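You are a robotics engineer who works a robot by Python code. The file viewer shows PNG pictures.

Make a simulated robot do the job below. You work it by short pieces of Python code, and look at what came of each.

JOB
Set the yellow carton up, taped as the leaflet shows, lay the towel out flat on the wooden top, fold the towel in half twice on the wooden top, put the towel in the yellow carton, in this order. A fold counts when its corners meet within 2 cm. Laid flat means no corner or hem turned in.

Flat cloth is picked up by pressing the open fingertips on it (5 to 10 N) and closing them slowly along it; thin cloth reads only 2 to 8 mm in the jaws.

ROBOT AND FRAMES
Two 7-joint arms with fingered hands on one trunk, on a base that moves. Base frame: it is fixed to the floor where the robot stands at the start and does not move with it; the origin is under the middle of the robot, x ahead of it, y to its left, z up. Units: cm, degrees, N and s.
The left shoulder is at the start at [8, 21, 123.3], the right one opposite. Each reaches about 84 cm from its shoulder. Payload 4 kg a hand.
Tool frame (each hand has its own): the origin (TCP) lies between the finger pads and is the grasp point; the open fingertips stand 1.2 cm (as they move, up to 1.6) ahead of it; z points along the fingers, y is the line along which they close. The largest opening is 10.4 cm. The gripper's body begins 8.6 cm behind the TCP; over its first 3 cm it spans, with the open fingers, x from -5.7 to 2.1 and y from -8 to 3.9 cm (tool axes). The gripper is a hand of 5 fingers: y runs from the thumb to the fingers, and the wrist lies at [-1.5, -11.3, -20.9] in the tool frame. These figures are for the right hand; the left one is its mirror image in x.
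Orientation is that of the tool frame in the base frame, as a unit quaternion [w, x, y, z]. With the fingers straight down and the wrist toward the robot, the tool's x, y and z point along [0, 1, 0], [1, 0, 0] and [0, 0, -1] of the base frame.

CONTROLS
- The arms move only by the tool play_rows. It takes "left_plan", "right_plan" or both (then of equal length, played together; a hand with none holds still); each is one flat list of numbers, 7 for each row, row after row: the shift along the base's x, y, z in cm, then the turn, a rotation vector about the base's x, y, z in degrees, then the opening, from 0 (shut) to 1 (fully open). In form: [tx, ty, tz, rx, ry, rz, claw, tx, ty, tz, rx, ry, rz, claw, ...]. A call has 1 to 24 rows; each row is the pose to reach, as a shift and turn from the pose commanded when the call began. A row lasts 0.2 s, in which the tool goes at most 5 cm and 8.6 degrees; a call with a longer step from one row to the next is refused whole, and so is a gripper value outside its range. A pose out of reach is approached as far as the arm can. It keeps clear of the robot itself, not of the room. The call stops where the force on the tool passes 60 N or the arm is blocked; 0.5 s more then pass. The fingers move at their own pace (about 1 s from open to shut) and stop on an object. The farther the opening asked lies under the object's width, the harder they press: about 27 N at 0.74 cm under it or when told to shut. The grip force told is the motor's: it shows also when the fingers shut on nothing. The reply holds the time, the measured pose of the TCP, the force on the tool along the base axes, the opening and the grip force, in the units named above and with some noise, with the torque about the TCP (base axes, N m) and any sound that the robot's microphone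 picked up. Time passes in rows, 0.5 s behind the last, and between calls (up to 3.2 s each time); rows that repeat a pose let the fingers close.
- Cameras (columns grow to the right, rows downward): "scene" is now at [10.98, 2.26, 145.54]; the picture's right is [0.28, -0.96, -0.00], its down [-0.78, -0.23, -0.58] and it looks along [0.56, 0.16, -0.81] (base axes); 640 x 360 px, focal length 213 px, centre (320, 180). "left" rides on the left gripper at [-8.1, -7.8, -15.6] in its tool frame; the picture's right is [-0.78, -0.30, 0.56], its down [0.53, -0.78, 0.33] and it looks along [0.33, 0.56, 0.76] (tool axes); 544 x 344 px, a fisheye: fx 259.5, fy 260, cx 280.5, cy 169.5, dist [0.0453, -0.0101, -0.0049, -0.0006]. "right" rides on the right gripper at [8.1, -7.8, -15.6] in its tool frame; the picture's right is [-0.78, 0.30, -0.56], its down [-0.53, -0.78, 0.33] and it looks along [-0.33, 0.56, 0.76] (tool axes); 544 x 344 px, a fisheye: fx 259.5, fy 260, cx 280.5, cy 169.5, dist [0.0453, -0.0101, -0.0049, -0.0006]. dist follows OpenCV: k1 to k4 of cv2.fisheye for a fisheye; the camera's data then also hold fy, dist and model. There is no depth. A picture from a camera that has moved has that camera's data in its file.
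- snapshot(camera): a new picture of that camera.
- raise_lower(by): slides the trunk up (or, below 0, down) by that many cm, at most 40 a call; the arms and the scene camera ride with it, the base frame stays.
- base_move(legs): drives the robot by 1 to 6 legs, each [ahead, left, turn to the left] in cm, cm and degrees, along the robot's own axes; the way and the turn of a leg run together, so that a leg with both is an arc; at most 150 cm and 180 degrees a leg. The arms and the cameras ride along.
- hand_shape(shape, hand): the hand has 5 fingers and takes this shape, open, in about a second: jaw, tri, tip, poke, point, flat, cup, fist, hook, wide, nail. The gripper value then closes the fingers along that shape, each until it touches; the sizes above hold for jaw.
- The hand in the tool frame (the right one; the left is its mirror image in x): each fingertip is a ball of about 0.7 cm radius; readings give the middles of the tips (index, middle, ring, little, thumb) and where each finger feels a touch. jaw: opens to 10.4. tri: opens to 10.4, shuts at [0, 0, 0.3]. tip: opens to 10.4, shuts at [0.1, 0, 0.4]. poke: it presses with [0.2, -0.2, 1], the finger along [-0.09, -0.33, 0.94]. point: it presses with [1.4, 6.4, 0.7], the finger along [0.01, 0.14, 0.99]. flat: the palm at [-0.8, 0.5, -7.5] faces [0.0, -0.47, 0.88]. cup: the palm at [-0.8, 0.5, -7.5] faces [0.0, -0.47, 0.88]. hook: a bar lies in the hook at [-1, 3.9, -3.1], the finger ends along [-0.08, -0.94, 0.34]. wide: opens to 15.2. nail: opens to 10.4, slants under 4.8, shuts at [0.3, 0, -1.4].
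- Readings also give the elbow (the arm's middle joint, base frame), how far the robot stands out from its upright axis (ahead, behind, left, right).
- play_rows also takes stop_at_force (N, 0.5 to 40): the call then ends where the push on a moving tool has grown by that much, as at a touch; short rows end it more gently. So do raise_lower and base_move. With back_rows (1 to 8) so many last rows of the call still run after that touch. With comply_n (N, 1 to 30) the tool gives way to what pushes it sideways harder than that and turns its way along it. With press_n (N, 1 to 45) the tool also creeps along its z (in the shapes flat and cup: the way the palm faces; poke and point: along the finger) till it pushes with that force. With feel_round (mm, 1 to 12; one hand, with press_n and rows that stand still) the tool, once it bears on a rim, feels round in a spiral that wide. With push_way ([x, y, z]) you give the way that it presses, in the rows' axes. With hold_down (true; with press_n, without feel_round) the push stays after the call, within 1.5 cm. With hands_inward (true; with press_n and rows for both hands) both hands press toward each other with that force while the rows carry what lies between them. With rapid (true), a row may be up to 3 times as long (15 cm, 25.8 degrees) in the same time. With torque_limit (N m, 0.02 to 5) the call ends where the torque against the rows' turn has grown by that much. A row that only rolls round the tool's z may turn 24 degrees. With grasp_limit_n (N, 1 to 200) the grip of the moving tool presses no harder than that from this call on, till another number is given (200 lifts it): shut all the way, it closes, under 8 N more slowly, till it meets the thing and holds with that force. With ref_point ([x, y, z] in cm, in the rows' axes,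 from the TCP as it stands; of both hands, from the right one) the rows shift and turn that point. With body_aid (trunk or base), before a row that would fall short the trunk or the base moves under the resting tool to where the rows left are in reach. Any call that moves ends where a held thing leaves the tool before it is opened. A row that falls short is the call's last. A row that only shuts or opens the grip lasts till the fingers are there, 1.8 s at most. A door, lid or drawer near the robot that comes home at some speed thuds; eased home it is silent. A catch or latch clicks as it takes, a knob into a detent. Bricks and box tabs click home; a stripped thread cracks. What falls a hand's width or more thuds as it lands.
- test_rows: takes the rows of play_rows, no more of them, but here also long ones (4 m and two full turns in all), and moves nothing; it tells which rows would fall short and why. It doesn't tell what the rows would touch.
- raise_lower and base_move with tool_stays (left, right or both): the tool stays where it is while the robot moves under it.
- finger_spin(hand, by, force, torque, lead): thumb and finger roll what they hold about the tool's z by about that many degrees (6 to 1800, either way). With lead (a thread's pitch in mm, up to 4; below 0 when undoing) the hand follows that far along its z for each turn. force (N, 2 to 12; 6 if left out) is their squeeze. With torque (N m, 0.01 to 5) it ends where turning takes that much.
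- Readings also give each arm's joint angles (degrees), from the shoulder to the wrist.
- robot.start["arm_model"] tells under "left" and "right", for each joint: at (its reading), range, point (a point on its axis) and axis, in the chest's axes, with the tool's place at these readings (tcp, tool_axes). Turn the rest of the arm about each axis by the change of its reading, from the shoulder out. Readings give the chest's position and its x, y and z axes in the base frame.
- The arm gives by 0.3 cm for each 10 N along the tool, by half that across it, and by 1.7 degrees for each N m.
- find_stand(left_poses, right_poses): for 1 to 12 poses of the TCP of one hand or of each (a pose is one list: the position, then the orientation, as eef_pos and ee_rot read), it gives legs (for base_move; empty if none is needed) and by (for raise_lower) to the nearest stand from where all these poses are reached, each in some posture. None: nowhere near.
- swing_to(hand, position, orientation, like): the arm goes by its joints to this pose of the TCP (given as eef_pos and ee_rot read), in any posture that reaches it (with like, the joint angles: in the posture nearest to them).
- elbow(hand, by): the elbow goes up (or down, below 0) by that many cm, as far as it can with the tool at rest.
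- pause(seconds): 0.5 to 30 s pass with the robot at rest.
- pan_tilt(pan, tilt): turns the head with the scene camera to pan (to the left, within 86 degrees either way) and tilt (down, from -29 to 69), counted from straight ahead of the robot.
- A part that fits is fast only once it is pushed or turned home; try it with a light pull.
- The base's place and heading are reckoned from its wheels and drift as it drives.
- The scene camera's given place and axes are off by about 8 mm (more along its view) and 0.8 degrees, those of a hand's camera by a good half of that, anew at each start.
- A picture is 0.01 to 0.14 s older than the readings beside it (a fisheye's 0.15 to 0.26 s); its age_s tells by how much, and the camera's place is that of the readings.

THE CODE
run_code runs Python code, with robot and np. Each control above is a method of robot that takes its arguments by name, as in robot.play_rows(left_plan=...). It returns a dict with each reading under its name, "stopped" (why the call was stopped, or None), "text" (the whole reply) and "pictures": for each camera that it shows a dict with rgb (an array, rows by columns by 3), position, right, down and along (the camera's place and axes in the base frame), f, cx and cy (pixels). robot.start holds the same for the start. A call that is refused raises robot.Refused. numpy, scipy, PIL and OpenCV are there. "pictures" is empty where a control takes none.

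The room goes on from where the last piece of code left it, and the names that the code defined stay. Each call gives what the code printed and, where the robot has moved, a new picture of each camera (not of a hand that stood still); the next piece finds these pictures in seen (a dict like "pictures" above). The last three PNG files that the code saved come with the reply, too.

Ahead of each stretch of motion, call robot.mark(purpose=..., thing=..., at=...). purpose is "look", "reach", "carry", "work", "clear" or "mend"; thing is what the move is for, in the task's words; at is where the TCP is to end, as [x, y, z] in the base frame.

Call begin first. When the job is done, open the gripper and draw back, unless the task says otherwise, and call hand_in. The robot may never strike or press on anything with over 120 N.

Request:
begin()

```text
The code runs in /workdir/runs/start0.
t: 0.0
left_eef_pos: [50.5, 25.59, 108.94]
left_ee_rot: [-0.001, 0.707, 0.707, 0.0]
left_contact_force: [0.1, 0.6, -0.2]
left_wrist_torque: [-0.02, -0.04, 0.01]
left_gripper_width: 10.38
left_grip_force: 0.1
left_shape: jaw
left_fingertips: [[-0.7, 5.83, 0.28], [1.06, 5.92, 0.41], [2.92, 6.0, 0.1], [4.26, 5.73, -1.89], [0.01, -5.92, 0.13]]
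left_joint angles: [29.3, 51.0, -22.4, 107.8, 25.0, -115.2, 10.3]
left_elbow: [27.06, 32.61, 102.81]
right_eef_pos: [50.28, -18.92, 106.0]
right_ee_rot: [-0.001, 0.707, 0.708, -0.001]
right_contact_force: [0.1, 0.1, -0.2]
right_wrist_torque: [0.01, 0.04, 0.01]
right_gripper_width: 10.38
right_grip_force: 0.0
right_shape: jaw
right_fingertips: [[0.57, 5.83, 0.3], [-1.07, 5.88, 0.39], [-2.81, 5.86, -0.04], [-4.38, 5.67, -1.9], [0.02, -5.92, 0.2]]
right_joint angles: [3.4, 41.9, -5.4, 110.9, 2.8, -115.5, 3.9]
right_elbow: [26.58, -22.53, 99.8]
trunk travel left (down, up): [-60.8, 23.2]
robot x, y, heading: [-0.09, 0.08, -0.1]
stands out: [58.1, 27.0, 38.8, 27.8]
chest position: [0.29, -0.0, 123.3]
chest axes: [[1.0, 0.0, -0.0027], [0.0, 1.0, -0.0004], [0.0027, 0.0004, 1.0]]
head pan, tilt: [16.2, 54.2]
at 0 s; pictures: scene, right, left
```

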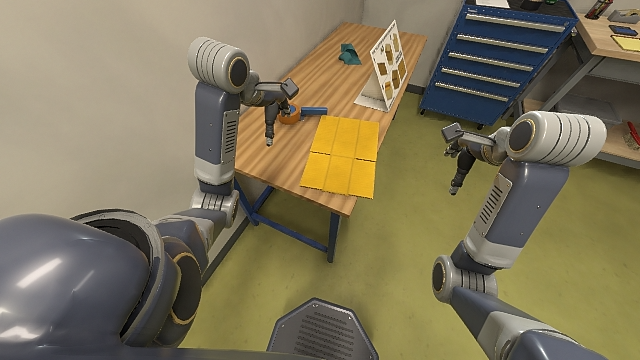

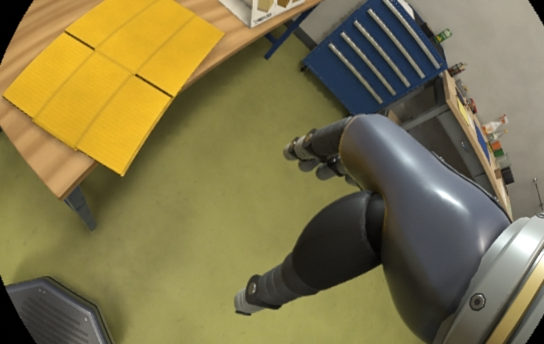

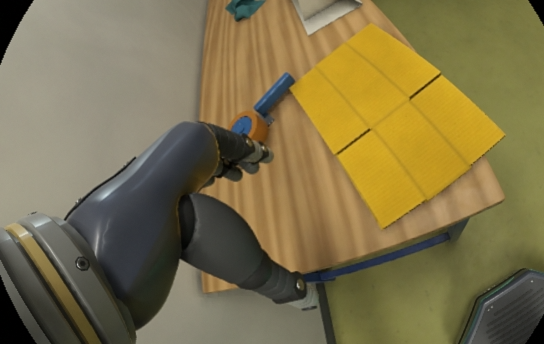

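```python
import numpy as np, cv2, json
from PIL import Image
print(robot.start.keys())
for k,v in robot.start['pictures'].items():
    print(k,{a:b for a,b in v.items() if a!='rgb'})
print(robot.start['arm_model'])
print([m for m in dir(robot) if not m.startswith('_')])
def save(img,name,box=None,s=1):
    if box is not None:
        x0,y0,x1,y1=box; img=img[y0:y1,x0:x1]
    im=cv2.resize(img,None,fx=s,fy=s,interpolation=cv2.INTER_CUBIC)
    Image.fromarray(im).save(name)
sc=robot.start['pictures']['scene']['rgb']
save(sc,'a.png',(220,0,460,230),5)
save(sc,'b.png',(350,10,420,120),10)
```

```text
dict_keys(['stopped', 'text', 't', 'left_eef_pos', 'left_ee_rot', 'left_contact_force', 'left_wrist_torque', 'left_gripper_width', 'left_grip_force', 'left_shape', 'left_fingertips', 'left_joint angles', 'left_elbow', 'right_eef_pos', 'right_ee_rot', 'right_contact_force', 'right_wrist_torque', 'right_gripper_width', 'right_grip_force', 'right_shape', 'right_fingertips', 'right_joint angles', 'right_elbow', 'trunk travel left (down, up)', 'robot x, y, heading', 'stands out', 'chest position', 'chest axes', 'head pan, tilt', 'pictures', 'arm_model'])
scene {'position': array([ 10.98,   2.26, 145.54]), 'right': array([ 2.790e-01, -9.603e-01, -4.000e-04]), 'down': array([-0.7806, -0.2266, -0.5826]), 'along': array([ 0.5593,  0.1629, -0.8128]), 'f': 213.1, 'cx': 320.0, 'cy': 180.0, 'age_s': 0.046}
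right {'position': array([ 42.46, -10.66, 121.65]), 'right': array([ 0.2961, -0.7774,  0.5549]), 'down': array([-0.7776, -0.5336, -0.3326]), 'along': array([ 0.5546, -0.333 , -0.7625]), 'f': 259.5, 'cx': 280.5, 'cy': 169.5, 'fy': 260.0, 'dist': array([ 0.0453, -0.0101, -0.0049, -0.0006]), 'model': 'fisheye', 'age_s': 0.171}
left {'position': array([ 42.77,  17.46, 124.5 ]), 'right': array([-0.296 , -0.7762, -0.5568]), 'down': array([-0.7775,  0.5343, -0.3315]), 'along': array([ 0.5548,  0.3348, -0.7617]), 'f': 259.5, 'cx': 280.5, 'cy': 169.5, 'fy': 260.0, 'dist': array([ 0.0453, -0.0101, -0.0049, -0.0006]), 'model': 'fisheye', 'age_s': 0.216}
{'left': {'at': [29.27, 50.98, -22.36, 107.82, 25.01, -115.22, 10.25], 'range': [[-107.0, 107.0], [-66.0, 124.0], [-147.0, 147.0], [2.0, 147.0], [-164.0, 164.0], [-115.0, 115.0], [-172.0, 172.0]], 'point': [[7.65, 20.95, 7.04], [7.67, 20.96, 0.04], [13.78, 24.38, -5.61], [26.66, 32.46, -20.23], [29.28, 30.21, -11.05], [38.47, 26.92, 6.86], [42.71, 26.92, 1.29]], 'axis': [[-0.0027, -0.0004, 1.0], [0.489, -0.8723, 0.001], [-0.6794, -0.3801, 0.6276], [0.2442, -0.9237, -0.2952], [-0.4508, 0.1614, -0.8779], [-0.1417, -0.984, -0.1081], [-0.6052, -0.0003, 0.796]], 'slides': [False, False, False, False, False, False, False], 'tcp': [49.91, 25.43, -14.01], 'tool_axes': [[0.0, 1.0, 0.0004], [1.0, 0.0, 0.0043], [0.0043, 0.0004, -1.0]]}, 'right': {'at': [3.36, 41.88, -5.35, 110.86, 2.76, -115.45, 3.85], 'range': [[-107.0, 107.0], [-66.0, 124.0], [-147.0, 147.0], [2.0, 147.0], [-164.0, 164.0], [-115.0, 115.0], [-172.0, 172.0]], 'point': [[7.65, -21.05, 7.02], [7.67, -21.04, 0.02], [13.68, -21.39, -6.66], [26.23, -22.31, -23.59], [28.84, -21.7, -14.16], [38.16, -20.47, 3.95], [42.4, -20.47, -1.63]], 'axis': [[0.0027, 0.0004, -1.0], [-0.0587, -0.9983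, -0.0005], [0.6684, -0.0389, -0.7427], [0.0107, -0.998, 0.0619], [0.4569, 0.06, 0.8875], [0.0535, -0.9978, 0.0399], [0.6053, 0.0007, -0.796]], 'slides': [False, False, False, False, False, False, False], 'tcp': [49.6, -18.96, -16.93], 'tool_axes': [[-0.0001, 1.0, 0.0008], [1.0, 0.0001, 0.0044], [0.0044, 0.0008, -1.0]]}}
['Refused', 'start']
at 0 s; pictures: a.png, b.png
```

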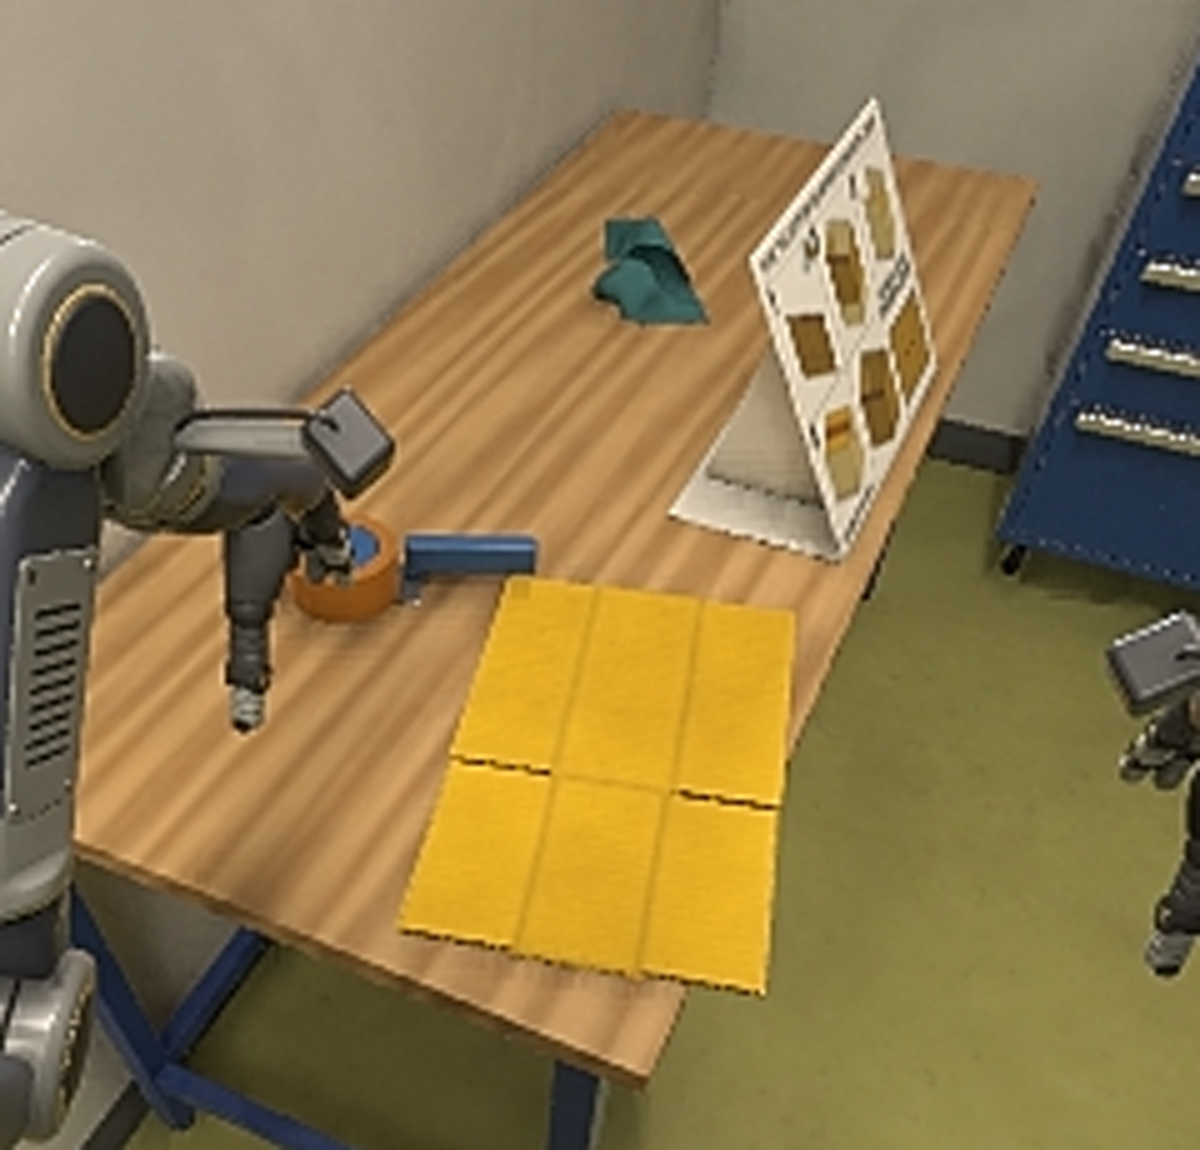

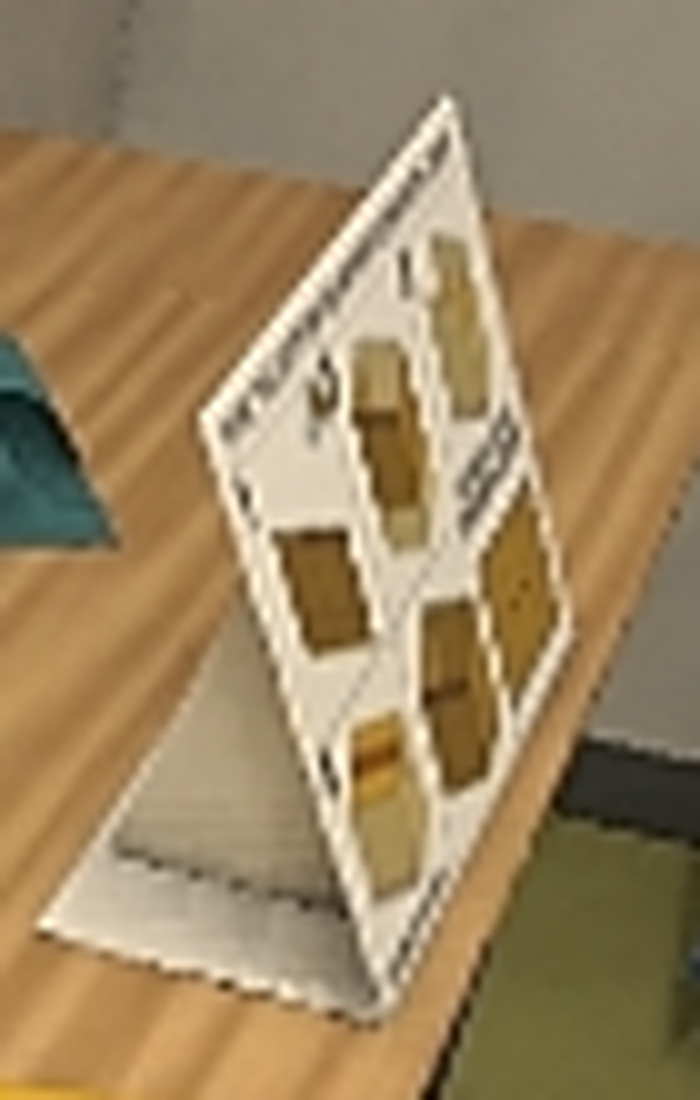

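```python
from scipy.spatial.transform import Rotation as Rot
np.set_printoptions(precision=2,suppress=True,linewidth=160)
def ray(c,u,v):
    if c.get('model')=='fisheye':
        xd=(u-c['cx'])/c['f']; yd=(v-c['cy'])/c['fy']; td=np.hypot(xd,yd); k=c['dist']; t=td
        for _ in range(20):
            t=t-(t*(1+k[0]*t**2+k[1]*t**4+k[2]*t**6+k[3]*t**8)-td)/(1+3*k[0]*t**2+5*k[1]*t**4+7*k[2]*t**6+9*k[3]*t**8)
        s=np.sin(t)/max(td,1e-9); d=np.array([xd*s,yd*s,np.cos(t)])
    else:
        d=np.array([(u-c['cx'])/c['f'],(v-c['cy'])/c['f'],1.0])
    w=d[0]*np.array(c['right'])+d[1]*np.array(c['down'])+d[2]*np.array(c['along'])
    return np.array(c['position'],float),w/np.linalg.norm(w)
def proj(c,P):
    P=np.asarray(P,float); d=P-np.array(c['position'])
    x=d@np.array(c['right']); y=d@np.array(c['down']); z=d@np.array(c['along'])
    if c.get('model')=='fisheye':
        r=np.hypot(x,y); t=np.arctan2(r,z); k=c['dist']; td=t*(1+k[0]*t**2+k[1]*t**4+k[2]*t**6+k[3]*t**8)
        return np.stack([c['cx']+c['f']*td*x/np.maximum(r,1e-9),c['cy']+c['fy']*td*y/np.maximum(r,1e-9)],-1)
    z=np.where(z>1e-3,z,np.nan)
    return np.stack([c['cx']+c['f']*x/z,c['cy']+c['f']*y/z],-1)
def onz(c,u,v,z):
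    o,d=ray(c,u,v); return o+d*(z-o[2])/d[2]
def tri(obs):
    A=np.zeros((3,3));b=np.zeros(3);rs=[ray(*o) for o in obs]
    for o,d in rs:
        M=np.eye(3)-np.outer(d,d);A+=M;b+=M@o
    P=np.linalg.solve(A,b)
    return P,[round(float(np.linalg.norm(np.cross(P-o,d))),2) for o,d in rs]
P0=robot.start['pictures']
S,L,R=P0['scene'],P0['left'],P0['right']
print('table corner',tri([(S,349.5,214.5),(L,505,200),(R,60,196)]))
print('carton near right',tri([(S,373,198.5),(L,506,135),(R,123,176)]))
print('carton near left',tri([(S,300,186),(L,383,228),(R,3,96)]))
print('carton far right',tri([(S,379,122.5),(L,372,24),(R,225,32)]))
print('carton far left',tri([(S,321.5,115),(L,290,89)]))
save(L['rgb'],'a.png',(180,0,544,344),3)
save(R['rgb'],'b.png',(0,0,360,260),3)
```

```text
table corner (array([46.06,  2.49, 78.53]), [0.76, 0.27, 0.59])
carton near right (array([54.55, -4.49, 79.05]), [0.71, 0.19, 0.57])
carton near left (array([52.56, 22.85, 79.58]), [1.13, 0.5, 0.7])
carton far right (array([96.5 , -1.42, 80.28]), [0.9, 0.36, 0.96])
carton far left (array([101.55,  27.64,  73.89]), [0.26, 0.26])
at 0 s; pictures: a.png, b.png
```

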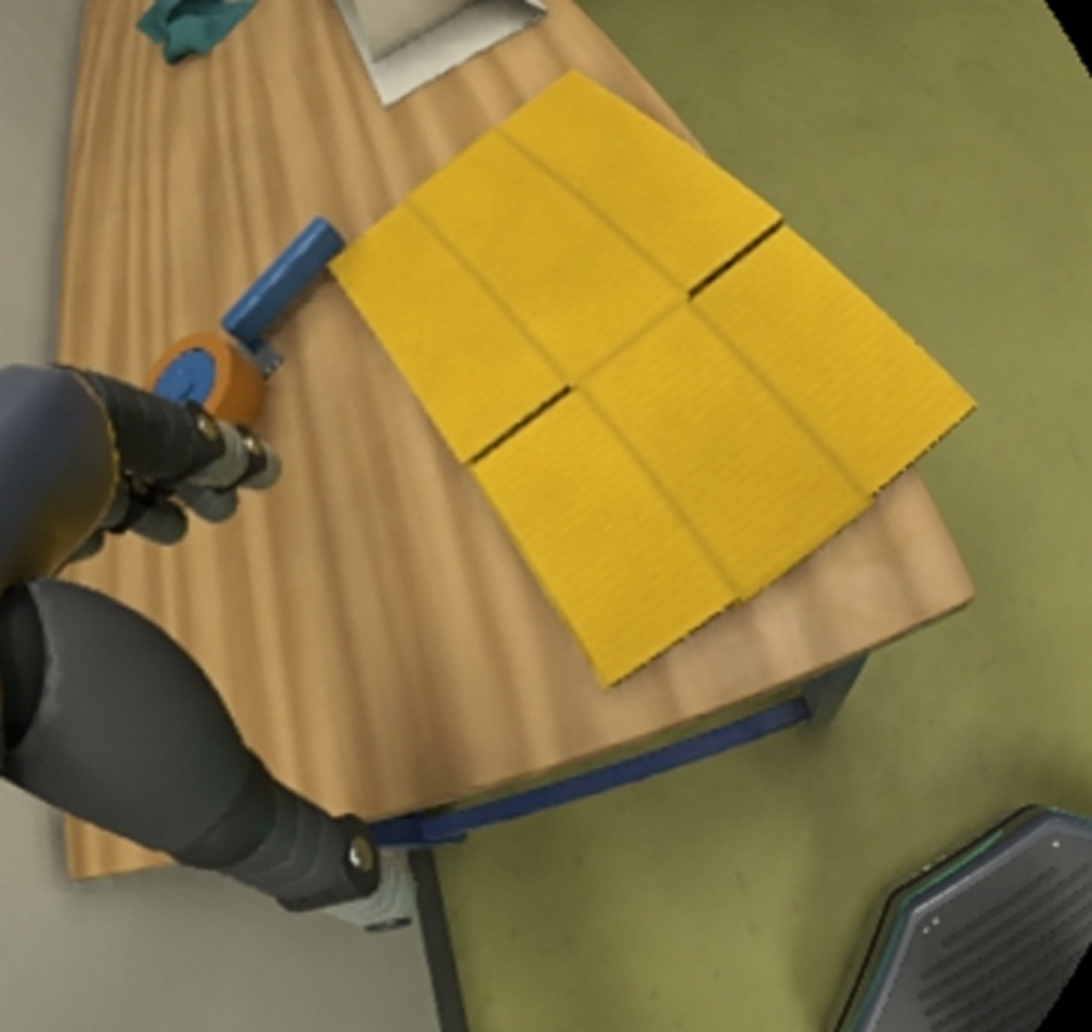

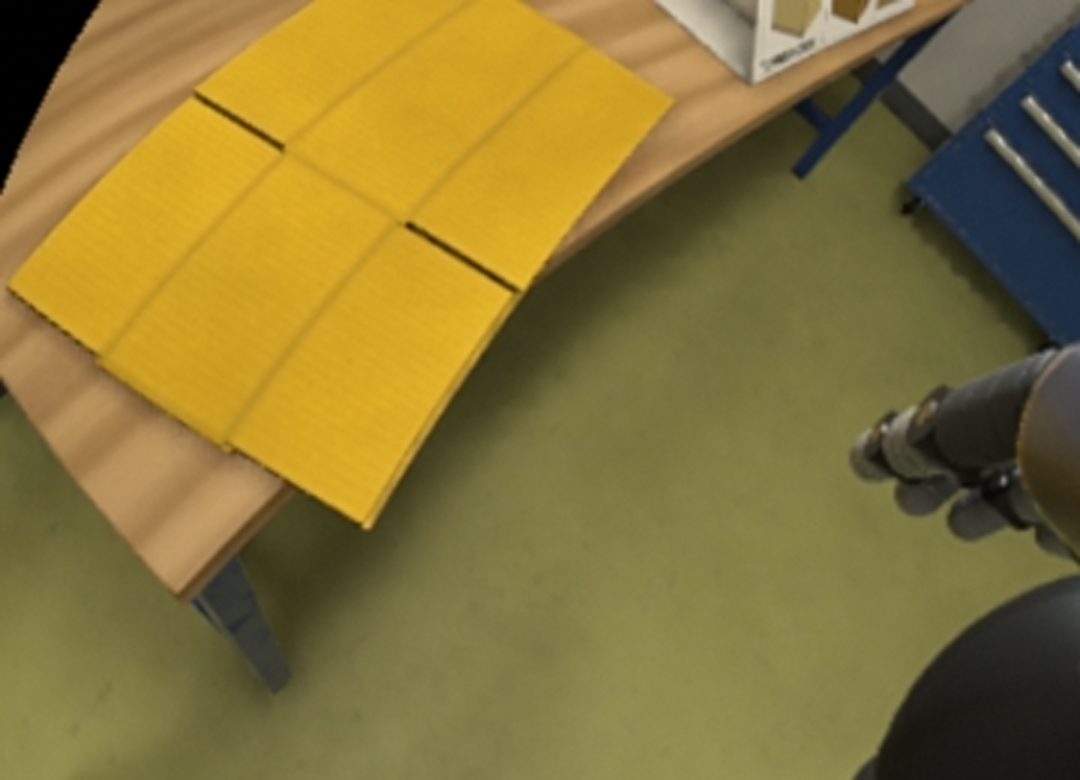

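```python
zt=78.6
for n,p in dict(c_nr=(349.5,214.5),c_fr=(427,37),c_fl=(344,22),nl=(236,168),towel=(350,55),leaf1=(388,111.5),leaf2=(407,72),leaf3=(353.5,103),roll=(289,119),handle=(327,113)).items():
    print(n,onz(S,*p,zt))
print('L near left corner',onz(L,203.5,293,zt), onz(L,505,200,zt))
for n,p in dict(cab1=(420,114),cab2=(481,131),bench1=(520,128),bench2=(640,170),wallcorner=(424,94),leg=(331,262),leg2=(255,224),wall=(205,288),base=(316,299)).items():
    print(n,onz(S,*p,0))
def topview(c,z,xr,yr,res=0.2,yaw=0,org=(0,0)):
    # picture up = +x' , right = -y'
    xs=np.arange(xr[1],xr[0],-res); ys=np.arange(yr[1],yr[0],-res)
    X,Y=np.meshgrid(xs,ys,indexing='ij'); a=np.radians(yaw)
    P=np.stack([org[0]+X*np.cos(a)-Y*np.sin(a),org[1]+X*np.sin(a)+Y*np.cos(a),np.full_like(X,z)],-1)
    uv=np.nan_to_num(proj(c,P),nan=-10).astype(np.float32)
    return cv2.remap(c['rgb'],uv[...,0],uv[...,1],cv2.INTER_CUBIC)
Image.fromarray(topview(S,zt,(20,260),(-100,100),0.25)).save('a.png')
Image.fromarray(topview(S,0,(-20,330),(-220,130),0.4)).save('b.png')
```

```text
c_nr [45.78  1.76 78.6 ]
c_fr [204.99 -24.26  78.6 ]
c_fl [216.52  41.41  78.6 ]
nl [53.32 49.83 78.6 ]
towel [161.09  25.08  78.6 ]
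leaf1 [107.19  -5.3   78.6 ]
leaf2 [149.18 -12.52  78.6 ]
leaf3 [109.36  12.69  78.6 ]
roll [87.89 40.34 78.6 ]
handle [97.51 23.8  78.6 ]
L near left corner [57.68 70.38 78.6 ] [45.98  2.78 78.6 ]
cab1 [225.42 -47.8    0.  ]
cab2 [ 214.48 -107.14    0.  ]
bench1 [ 230.4 -145.9    0. ]
bench2 [ 198.89 -232.6     0.  ]
wallcorner [265.47 -51.71   0.  ]
leg [49.34  5.93  0.  ]
leg2 [59.81 66.07  0.  ]
wall [12.7  76.65  0.  ]
base [26.09  9.21  0.  ]
at 0 s; pictures: a.png, b.png
```

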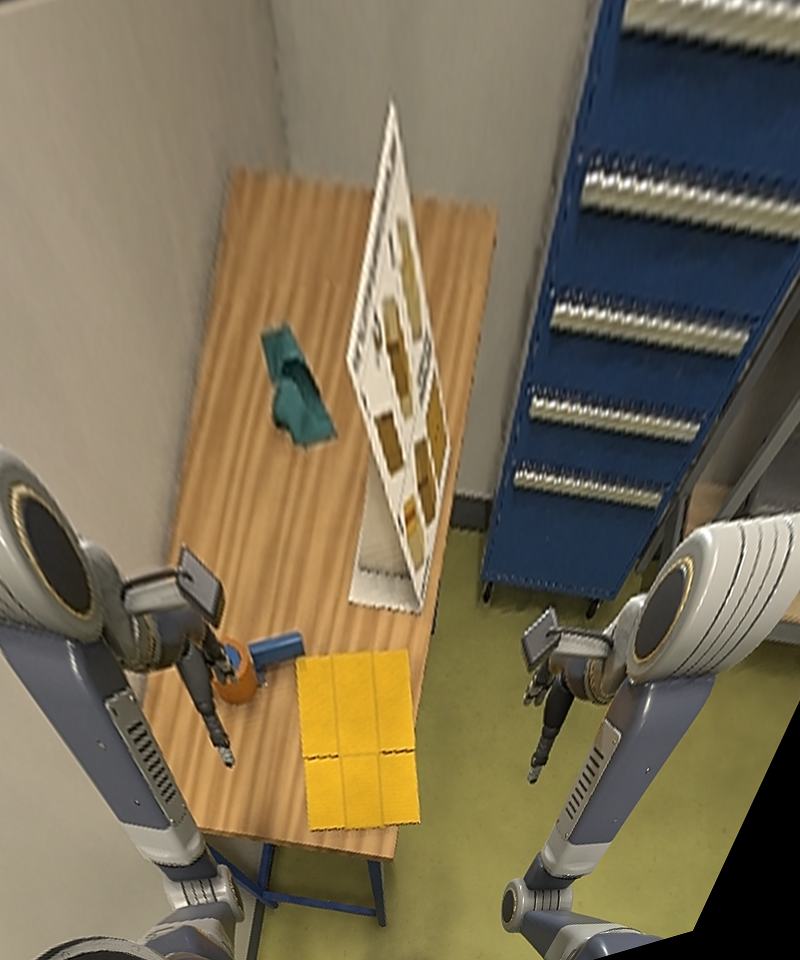

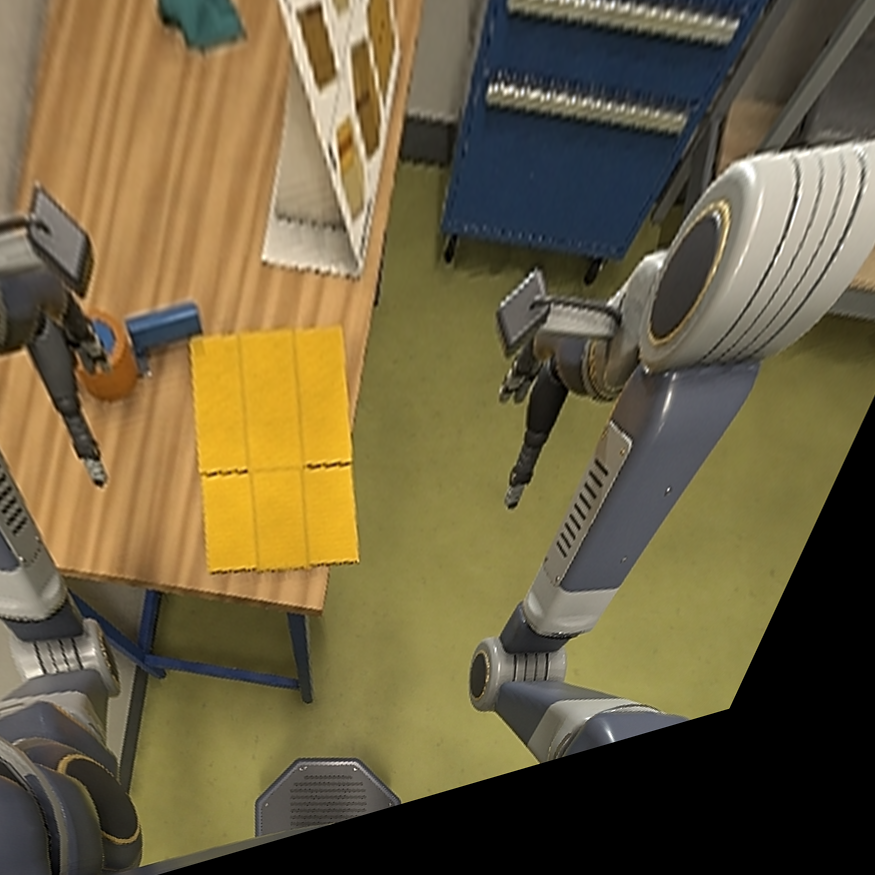

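```python
TH=np.radians(-9.3); TO=np.array([46.0,2.5])
U=np.array([np.cos(TH),np.sin(TH)]); W=np.array([-np.sin(TH),np.cos(TH)])
def leg_to(cur,goal):
    x,y,h=cur; X,Y,H=goal; h=np.radians(h); th=np.radians(H)-h
    d=np.array([[np.cos(h),np.sin(h)],[-np.sin(h),np.cos(h)]])@np.array([X-x,Y-y])
    if abs(th)>1e-4:
        a=np.sin(th)/th;b=(1-np.cos(th))/th
        d=np.linalg.solve(np.array([[a,-b],[b,a]]),d)
    return [float(d[0]),float(d[1]),float(np.degrees(th))]
g=TO+50*U-68*W
leg=leg_to(robot.start['robot x, y, heading'],(g[0],g[1],80.7)); print(g,leg)
robot.mark(purpose='look',thing='leaflet',at=[float(g[0]+50*W[0]+19*U[0]),float(g[1]+50*W[1]+19*U[1]),106])
r=robot.base_move(legs=[leg]); print(r['text'])
r=robot.pan_tilt(pan=0,tilt=45)
```

```text
[ 84.35 -72.69] [18.862640713135114, -119.79694039833653, 80.8]
t: 6.5
left_eef_pos: [66.79, -16.35, 108.94]
left_ee_rot: [0.0, 0.073, 0.997, -0.002]
left_contact_force: [0.1, 0.7, 0.3]
left_wrist_torque: [-0.02, -0.02, 0.01]
left_gripper_width: 10.38
left_grip_force: 0.0
left_shape: jaw
left_fingertips: [[-0.7, 5.83, 0.28], [1.06, 5.92, 0.41], [2.92, 6.0, 0.1], [4.26, 5.73, -1.89], [0.01, -5.92, 0.13]]
left_joint angles: [29.3, 51.0, -22.3, 107.8, 25.0, -115.2, 10.3]
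left_elbow: [56.34, -38.76, 102.96]
right_eef_pos: [110.53, -23.24, 105.98]
right_ee_rot: [0.0, 0.073, 0.997, 0.0]
right_contact_force: [1.3, -0.2, 0.1]
right_wrist_torque: [0.02, 0.01, 0.02]
right_gripper_width: 10.38
right_grip_force: 0.1
right_shape: jaw
right_fingertips: [[0.57, 5.83, 0.3], [-1.07, 5.88, 0.39], [-2.81, 5.86, -0.04], [-4.38, 5.67, -1.9], [0.02, -5.92, 0.2]]
right_joint angles: [3.4, 41.9, -5.4, 110.8, 2.7, -115.5, 3.8]
right_elbow: [110.13, -47.21, 99.75]
trunk travel left (down, up): [-60.8, 23.2]
robot x, y, heading: [84.42, -70.29, 81.7]
stands out: [58.1, 27.0, 38.8, 27.8]
chest position: [84.47, -69.76, 123.25]
chest axes: [[0.1469, 0.9891, -0.0028], [-0.9891, 0.1469, -0.0001], [0.0003, 0.0028, 1.0]]
head pan, tilt: [16.2, 54.2]
cut short: leg 1
at 8 s; pictures: scene, right, left
```

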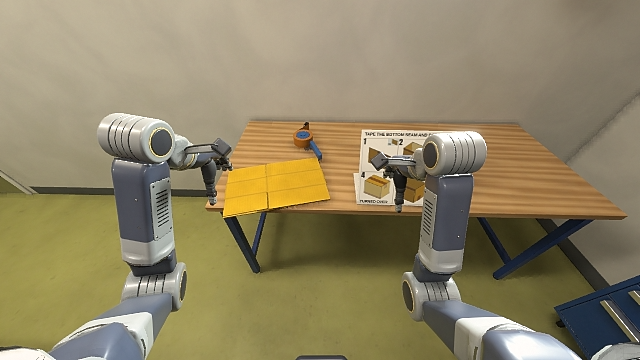

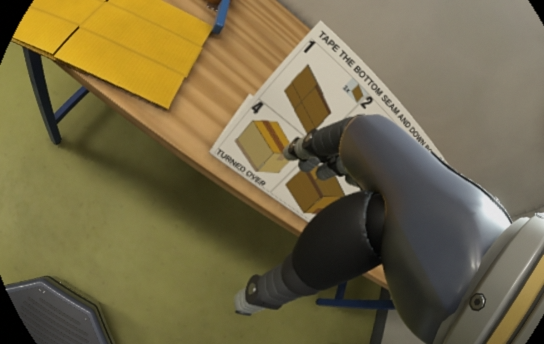

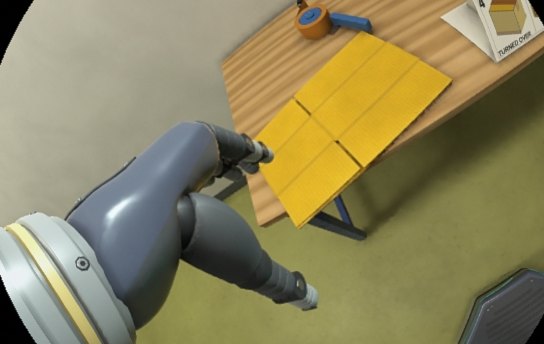

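```python
ST=dict(r)
S1,L1,R1=seen['scene'],seen['left'],seen['right']
for k in seen: print(k,{a:b for a,b in seen[k].items() if a!='rgb'})
print('leaf TL',tri([(S1,361,129),(R1,321,21)]))
print('leaf BL',tri([(S1,358.5,204.5),(R1,209,152),(L1,495,63)]))
print('table corner',tri([(S1,206,208),(L1,261,225)]))
print('carton near left',tri([(S1,223,217),(L1,298,227)]))
print('carton near right',tri([(S1,330,198.5),(L1,452,82),(R1,168,108)]))
for n,p in dict(nl=(206,208),nr=(627,216),fl=(249,121),fr=(517,123)).items(): print(n,onz(S1,*p,78.6))
save(S1['rgb'],'a.png',(190,100,470,230),5)
save(R1['rgb'],'b.png',(190,10,450,230),4)
```

```text
scene {'position': array([ 86.28, -57.96, 146.9 ]), 'right': array([ 0.99, -0.15,  0.  ]), 'down': array([-0.1 , -0.7 , -0.71]), 'along': array([ 0.1 ,  0.7 , -0.71]), 'f': 213.1, 'cx': 320.0, 'cy': 180.0, 'age_s': 0.028}
right {'position': array([101.35, -29.65, 121.75]), 'right': array([0.81, 0.18, 0.56]), 'down': array([ 0.41, -0.85, -0.33]), 'along': array([ 0.41,  0.5 , -0.76]), 'f': 259.5, 'cx': 280.5, 'cy': 169.5, 'fy': 260.0, 'dist': array([ 0.05, -0.01, -0.  , -0.  ]), 'model': 'fisheye', 'age_s': 0.186}
left {'position': array([ 73.64, -25.02, 124.54]), 'right': array([ 0.72, -0.41, -0.56]), 'down': array([-0.64, -0.69, -0.33]), 'along': array([-0.25,  0.6 , -0.76]), 'f': 259.5, 'cx': 280.5, 'cy': 169.5, 'fy': 260.0, 'dist': array([ 0.05, -0.01, -0.  , -0.  ]), 'model': 'fisheye', 'age_s': 0.231}
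leaf TL (array([110.05,   3.39, 107.52]), [0.32, 0.32])
leaf BL (array([109.79,  -4.82,  77.07]), [0.95, 0.79, 0.43])
table corner (array([44.52,  6.76, 71.54]), [0.51, 0.51])
carton near left (array([53.71, -0.74, 73.1 ]), [0.28, 0.28])
carton near right (array([98.48, -1.62, 79.06]), [0.73, 0.09, 0.64])
nl [48.96  0.48 78.6 ]
nr [211.16 -27.73  78.6 ]
fl [60.25 67.42 78.6 ]
fr [224.1   40.51  78.6 ]
at 8 s; pictures: a.png, b.png
```

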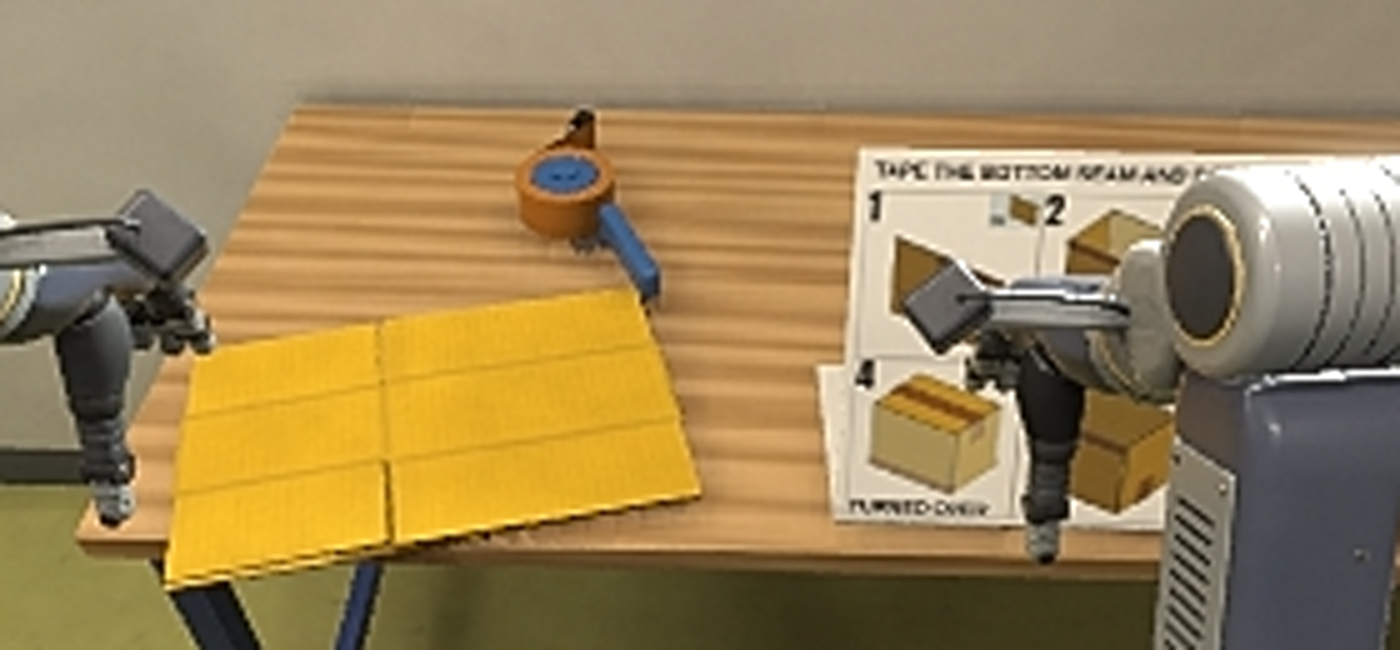

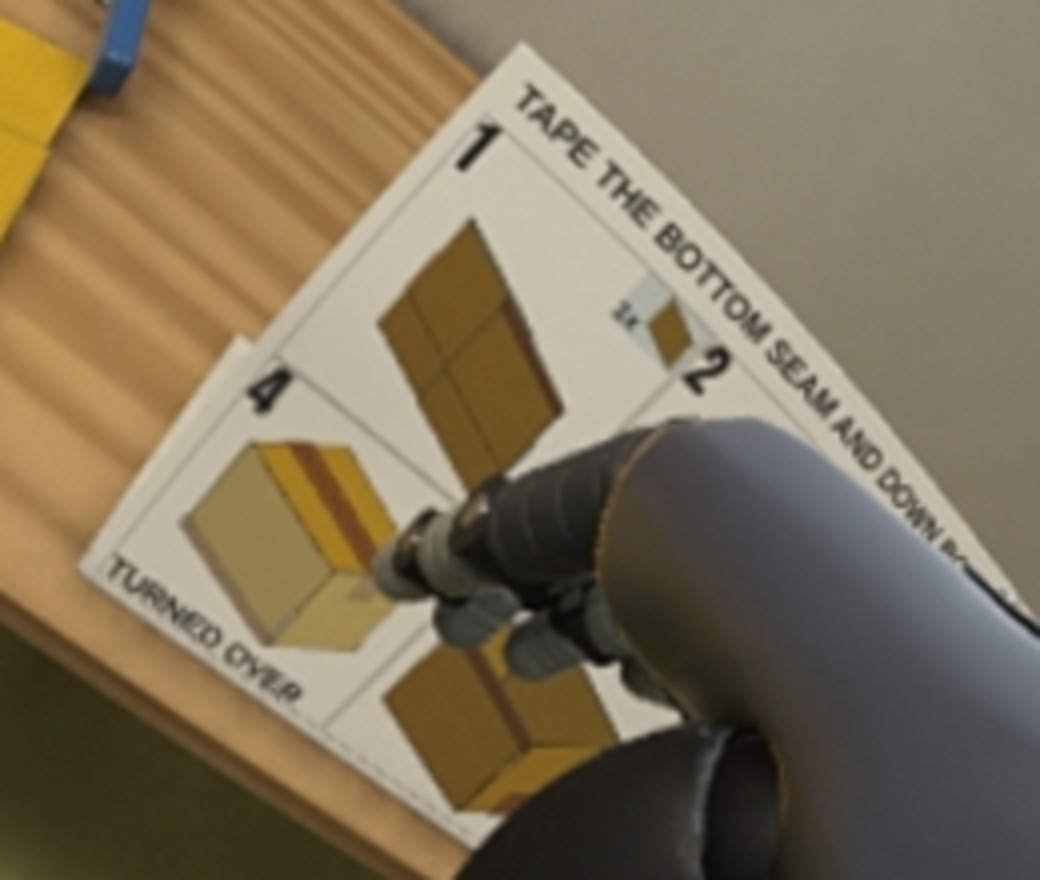

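```python
from scipy.spatial.transform import Slerp
from scipy.optimize import minimize
def q2R(q): return Rot.from_quat([q[1],q[2],q[3],q[0]])
def R2q(R): q=R.as_quat(); return [float(q[3]),float(q[0]),float(q[1]),float(q[2])]
CAMT={'right':dict(p=np.array([8.1,-7.8,-15.6]),r=np.array([-0.78,0.30,-0.56]),d=np.array([-0.53,-0.78,0.33]),a=np.array([-0.33,0.56,0.76])),
      'left':dict(p=np.array([-8.1,-7.8,-15.6]),r=np.array([-0.78,-0.30,0.56]),d=np.array([0.53,-0.78,0.33]),a=np.array([0.33,0.56,0.76]))}
def handcam(h,p,R):
    c=CAMT[h]; o=dict(P0[h]); o.update(position=p+R.apply(c['p']),right=R.apply(c['r']),down=R.apply(c['d']),along=R.apply(c['a'])); return o
def pose(h,st=None):
    st=st or ST
    return np.array(st[h+'_eef_pos'],float),q2R(st[h+'_ee_rot'])
free=np.ones((344,544),np.uint8)
cv2.fillPoly(free,[np.array([(280,145),(350,112),(385,115),(500,205),(544,215),(544,344),(400,344),(380,270),(280,300),(235,318),(233,295),(310,225),(350,195),(310,180)])],0)
free[0,:]=0;free[-1,:]=0;free[:,0]=0;free[:,-1]=0
cv2.fillPoly(free,[np.array([(0,0),(35,0),(0,65)])],0)
dt=cv2.distanceTransform(free,cv2.DIST_L2,5)-cv2.distanceTransform(1-free,cv2.DIST_L2,5)
U3=np.append(U,0);W3=np.append(W,0);Z3=np.array([0,0,1.])
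BL=np.array([109.8,-4.8,78.8]);TL=np.array([110.8,3.0,107.5])
pts=np.array([BL+(TL-BL)*b+U3*42*a for a in np.linspace(0.25,1,6) for b in np.linspace(0,1,5)])
p0,R0=pose('right')
def cost(x):
    p=p0+x[:3];R=Rot.from_rotvec(np.radians(x[3:]))*R0;c=handcam('right',p,R);uv=proj(c,pts)
    uu=np.clip(uv[:,0],0,543);vv=np.clip(uv[:,1],0,343)
    m=dt[vv.astype(int),uu.astype(int)]-np.abs(uu-uv[:,0])-np.abs(vv-uv[:,1])
    g=uv.reshape(6,5,2); sc=min(np.linalg.norm(np.diff(g,axis=0),axis=2).min()/6.3,np.linalg.norm(np.diff(g,axis=1),axis=2).min()/7.4)
    clear=-(p[:2]-TO)@W
    return (np.maximum(8-m,0)**2).sum()*0.05-20*sc+0.004*(x[:3]**2).sum()+0.004*(x[3:]**2).sum()+max(14-clear,0)**2
best=None
rng=np.random.default_rng(0)
for i in range(25):
    o=minimize(cost,rng.normal(size=6)*15+np.array([20,-10,0,0,0,0]),method='Powell',options=dict(maxfev=1500))
    if best is None or o.fun<best.fun: best=o
print(best.x,best.fun)
pl=p0+best.x[:3];Rl=Rot.from_rotvec(np.radians(best.x[3:]))*R0
print(pl,Rl.as_matrix(),proj(handcam('right',pl,Rl),pts)[[0,4,25,29]])
t=robot.test_rows(right_plan=[float(v) for v in best.x]+[1]); print(t['text'])
```

```text
[ 32.    -3.08 -15.14  44.64  16.74 -30.35] -110.1853121488631
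[142.51 -26.33  90.86] [[-0.74  0.67 -0.06]
 [ 0.43  0.53  0.73]
 [ 0.52  0.52 -0.68]] [[ 46.15 241.14]
 [ 36.01  15.44]
 [259.91 215.62]
 [259.5   17.41]]
every row is in reach
right fingertips at the last pose, as now bent (base frame): [[146.0, -22.9, 94.1], [147.3, -23.5, 93.2], [148.6, -24.5, 92.6], [149.7, -26.6, 93.0], [138.6, -29.5, 87.8]]
at 8 s; pictures: scene
```

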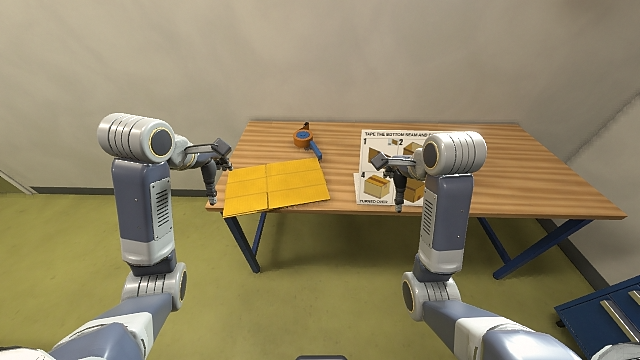

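```python
CMD={h:[*pose(h),1.0] for h in ('left','right')}
def upd(r,sync=()):
    global ST
    ST=dict(ST); ST.update({k:v for k,v in r.items() if k!='pictures'})
    for h in sync: CMD[h][0],CMD[h][1]=pose(h)
def ang(Ra,Rb): return np.degrees((Rb*Ra.inv()).magnitude())
def mkpath(h,wps,v=4.2,w=7.5,n=None,ease=True,start=None):
    """wps: list of (p,R,g); None keeps the last value. returns rows (p,R,g)"""
    cur=list(start or CMD[h]); K=[cur]
    for wp in wps:
        wp=list(wp)+[None]*(3-len(wp))
        K.append([np.array(wp[0],float) if wp[0] is not None else K[-1][0], wp[1] if wp[1] is not None else K[-1][1], wp[2] if wp[2] is not None else K[-1][2]])
    d=[max(np.linalg.norm(b[0]-a[0])/v,ang(a[1],b[1])/w,abs(b[2]-a[2])*2,1e-3) for a,b in zip(K,K[1:])]
    s=np.concatenate([[0],np.cumsum(d)]); T=s[-1]
    m=n or int(np.ceil(T+(1.2 if ease and T>1.5 else 0)))
    wt=np.ones(m)
    if ease and m>=3: wt[0]=0.55; wt[-1]=0.45
    ts=np.cumsum(wt)/wt.sum()*T; out=[]
    for t in ts:
        i=min(np.searchsorted(s,t-1e-9)-1,len(d)-1); i=max(i,0); f=min(max((t-s[i])/d[i],0),1); a,b=K[i],K[i+1]
        out.append((a[0]+(b[0]-a[0])*f, Rot.from_rotvec((b[1]*a[1].inv()).as_rotvec()*f)*a[1], a[2]+(b[2]-a[2])*f))
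    return out
def flat(h,rows,base=None):
    p0,R0=(base or CMD[h])[:2]; o=[]
    for p,R,g in rows: o+=[float(x) for x in p-p0]+[float(x) for x in np.degrees((R*R0.inv()).as_rotvec())]+[float(min(max(g,0),1))]
    return o
def brief(hs=('left','right')):
    for h in hs:
        p,R=pose(h)
        print(h,'p',p,'err',p-CMD[h][0],'rerr %.1f'%ang(R,CMD[h][1]),'F',ST[h+'_contact_force'],'w',ST[h+'_gripper_width'],'gf',ST[h+'_grip_force'],'q',ST[h+'_joint angles'])
KNOWN=set(robot.start.keys())
def extra(r):
    for l in r['text'].split('\n'):
        if l.split(':')[0] not in KNOWN: print('  >',l)
def play(left=None,right=None,quiet=False,**kw):
    pl={h:list(x) for h,x in (('left',left),('right',right)) if x is not None}
    n=max(len(x) for x in pl.values())
    for h in pl: pl[h]+= [pl[h][-1]]*(n-len(pl[h]))
    nc=int(np.ceil(n/24)); sz=int(np.ceil(n/nc))
    for i in range(0,n,sz):
        r=robot.play_rows(**{h+'_plan':flat(h,x[i:i+sz]) for h,x in pl.items()},**kw)
        for h,x in pl.items(): CMD[h]=list(x[i:i+sz][-1])
        odd=r['stopped'] is not None or any(k in kw for k in('press_n','comply_n')) or 'short' in r['text']
        upd(r,pl.keys() if odd else ())
        extra(r)
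        if r['stopped']: print('STOPPED',r['stopped']); break
    if not quiet: brief(pl.keys())
    return r
def test(left=None,right=None):
    pl={h:list(x) for h,x in (('left',left),('right',right)) if x is not None}
    n=max(len(x) for x in pl.values())
    for h in pl: pl[h]+= [pl[h][-1]]*(n-len(pl[h]))
    idx=np.unique(np.linspace(0,n-1,min(n,24)).round().astype(int))
    t=robot.test_rows(**{h+'_plan':flat(h,[x[i] for i in idx]) for h,x in pl.items()}); print(t['text']); return t
def mark(p,t,at): robot.mark(purpose=p,thing=t,at=[float(x) for x in at])
pl=pl+np.array([0,-2,1])
mark('look','leaflet',pl)
r=play(right=mkpath('right',[(pl,Rl)]))
```

```text
> right joints allow a turn about the tool's z of: [230.0, -150.0]
right p [142.4  -28.57  91.98] err [-0.11 -0.24  0.12] rerr 0.3 F [0.6, -0.4, -0.3] w 10.36 gf 0.1 q [34.6, 13.7, 26.6, 85.5, 60.3, -52.6, -36.6]
at 11 s; pictures: scene, right
```

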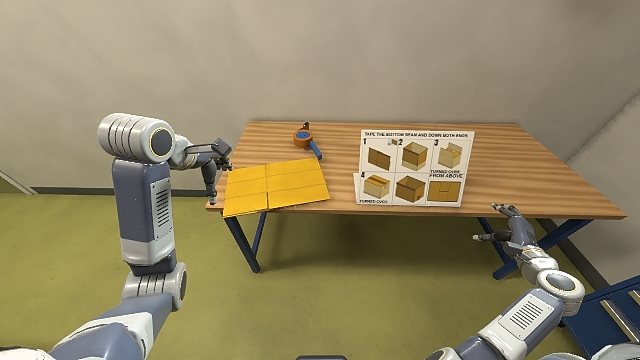

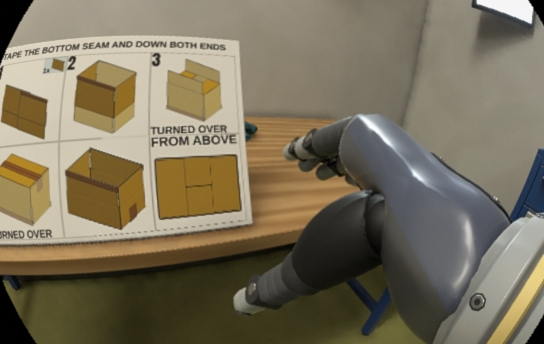

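```python
S2,R2=seen['scene'],seen['right']
def stack(cam,n=6):
    ps=[robot.snapshot(camera=cam)['pictures'][cam] for _ in range(n)]
    c=dict(ps[-1]); c['rgb']=np.mean([p['rgb'].astype(float) for p in ps],0).round().astype(np.uint8); return c
R2=stack('right'); S2=stack('scene'); L2=stack('left')
save(R2['rgb'],'a.png',(0,30,260,250),6)
save(S2['rgb'],'b.png',(280,112,340,172),16)
save(L2['rgb'],'c.png',(270,0,400,60),10)
```

```text
at 11 s; pictures: a.png, b.png, c.png
```

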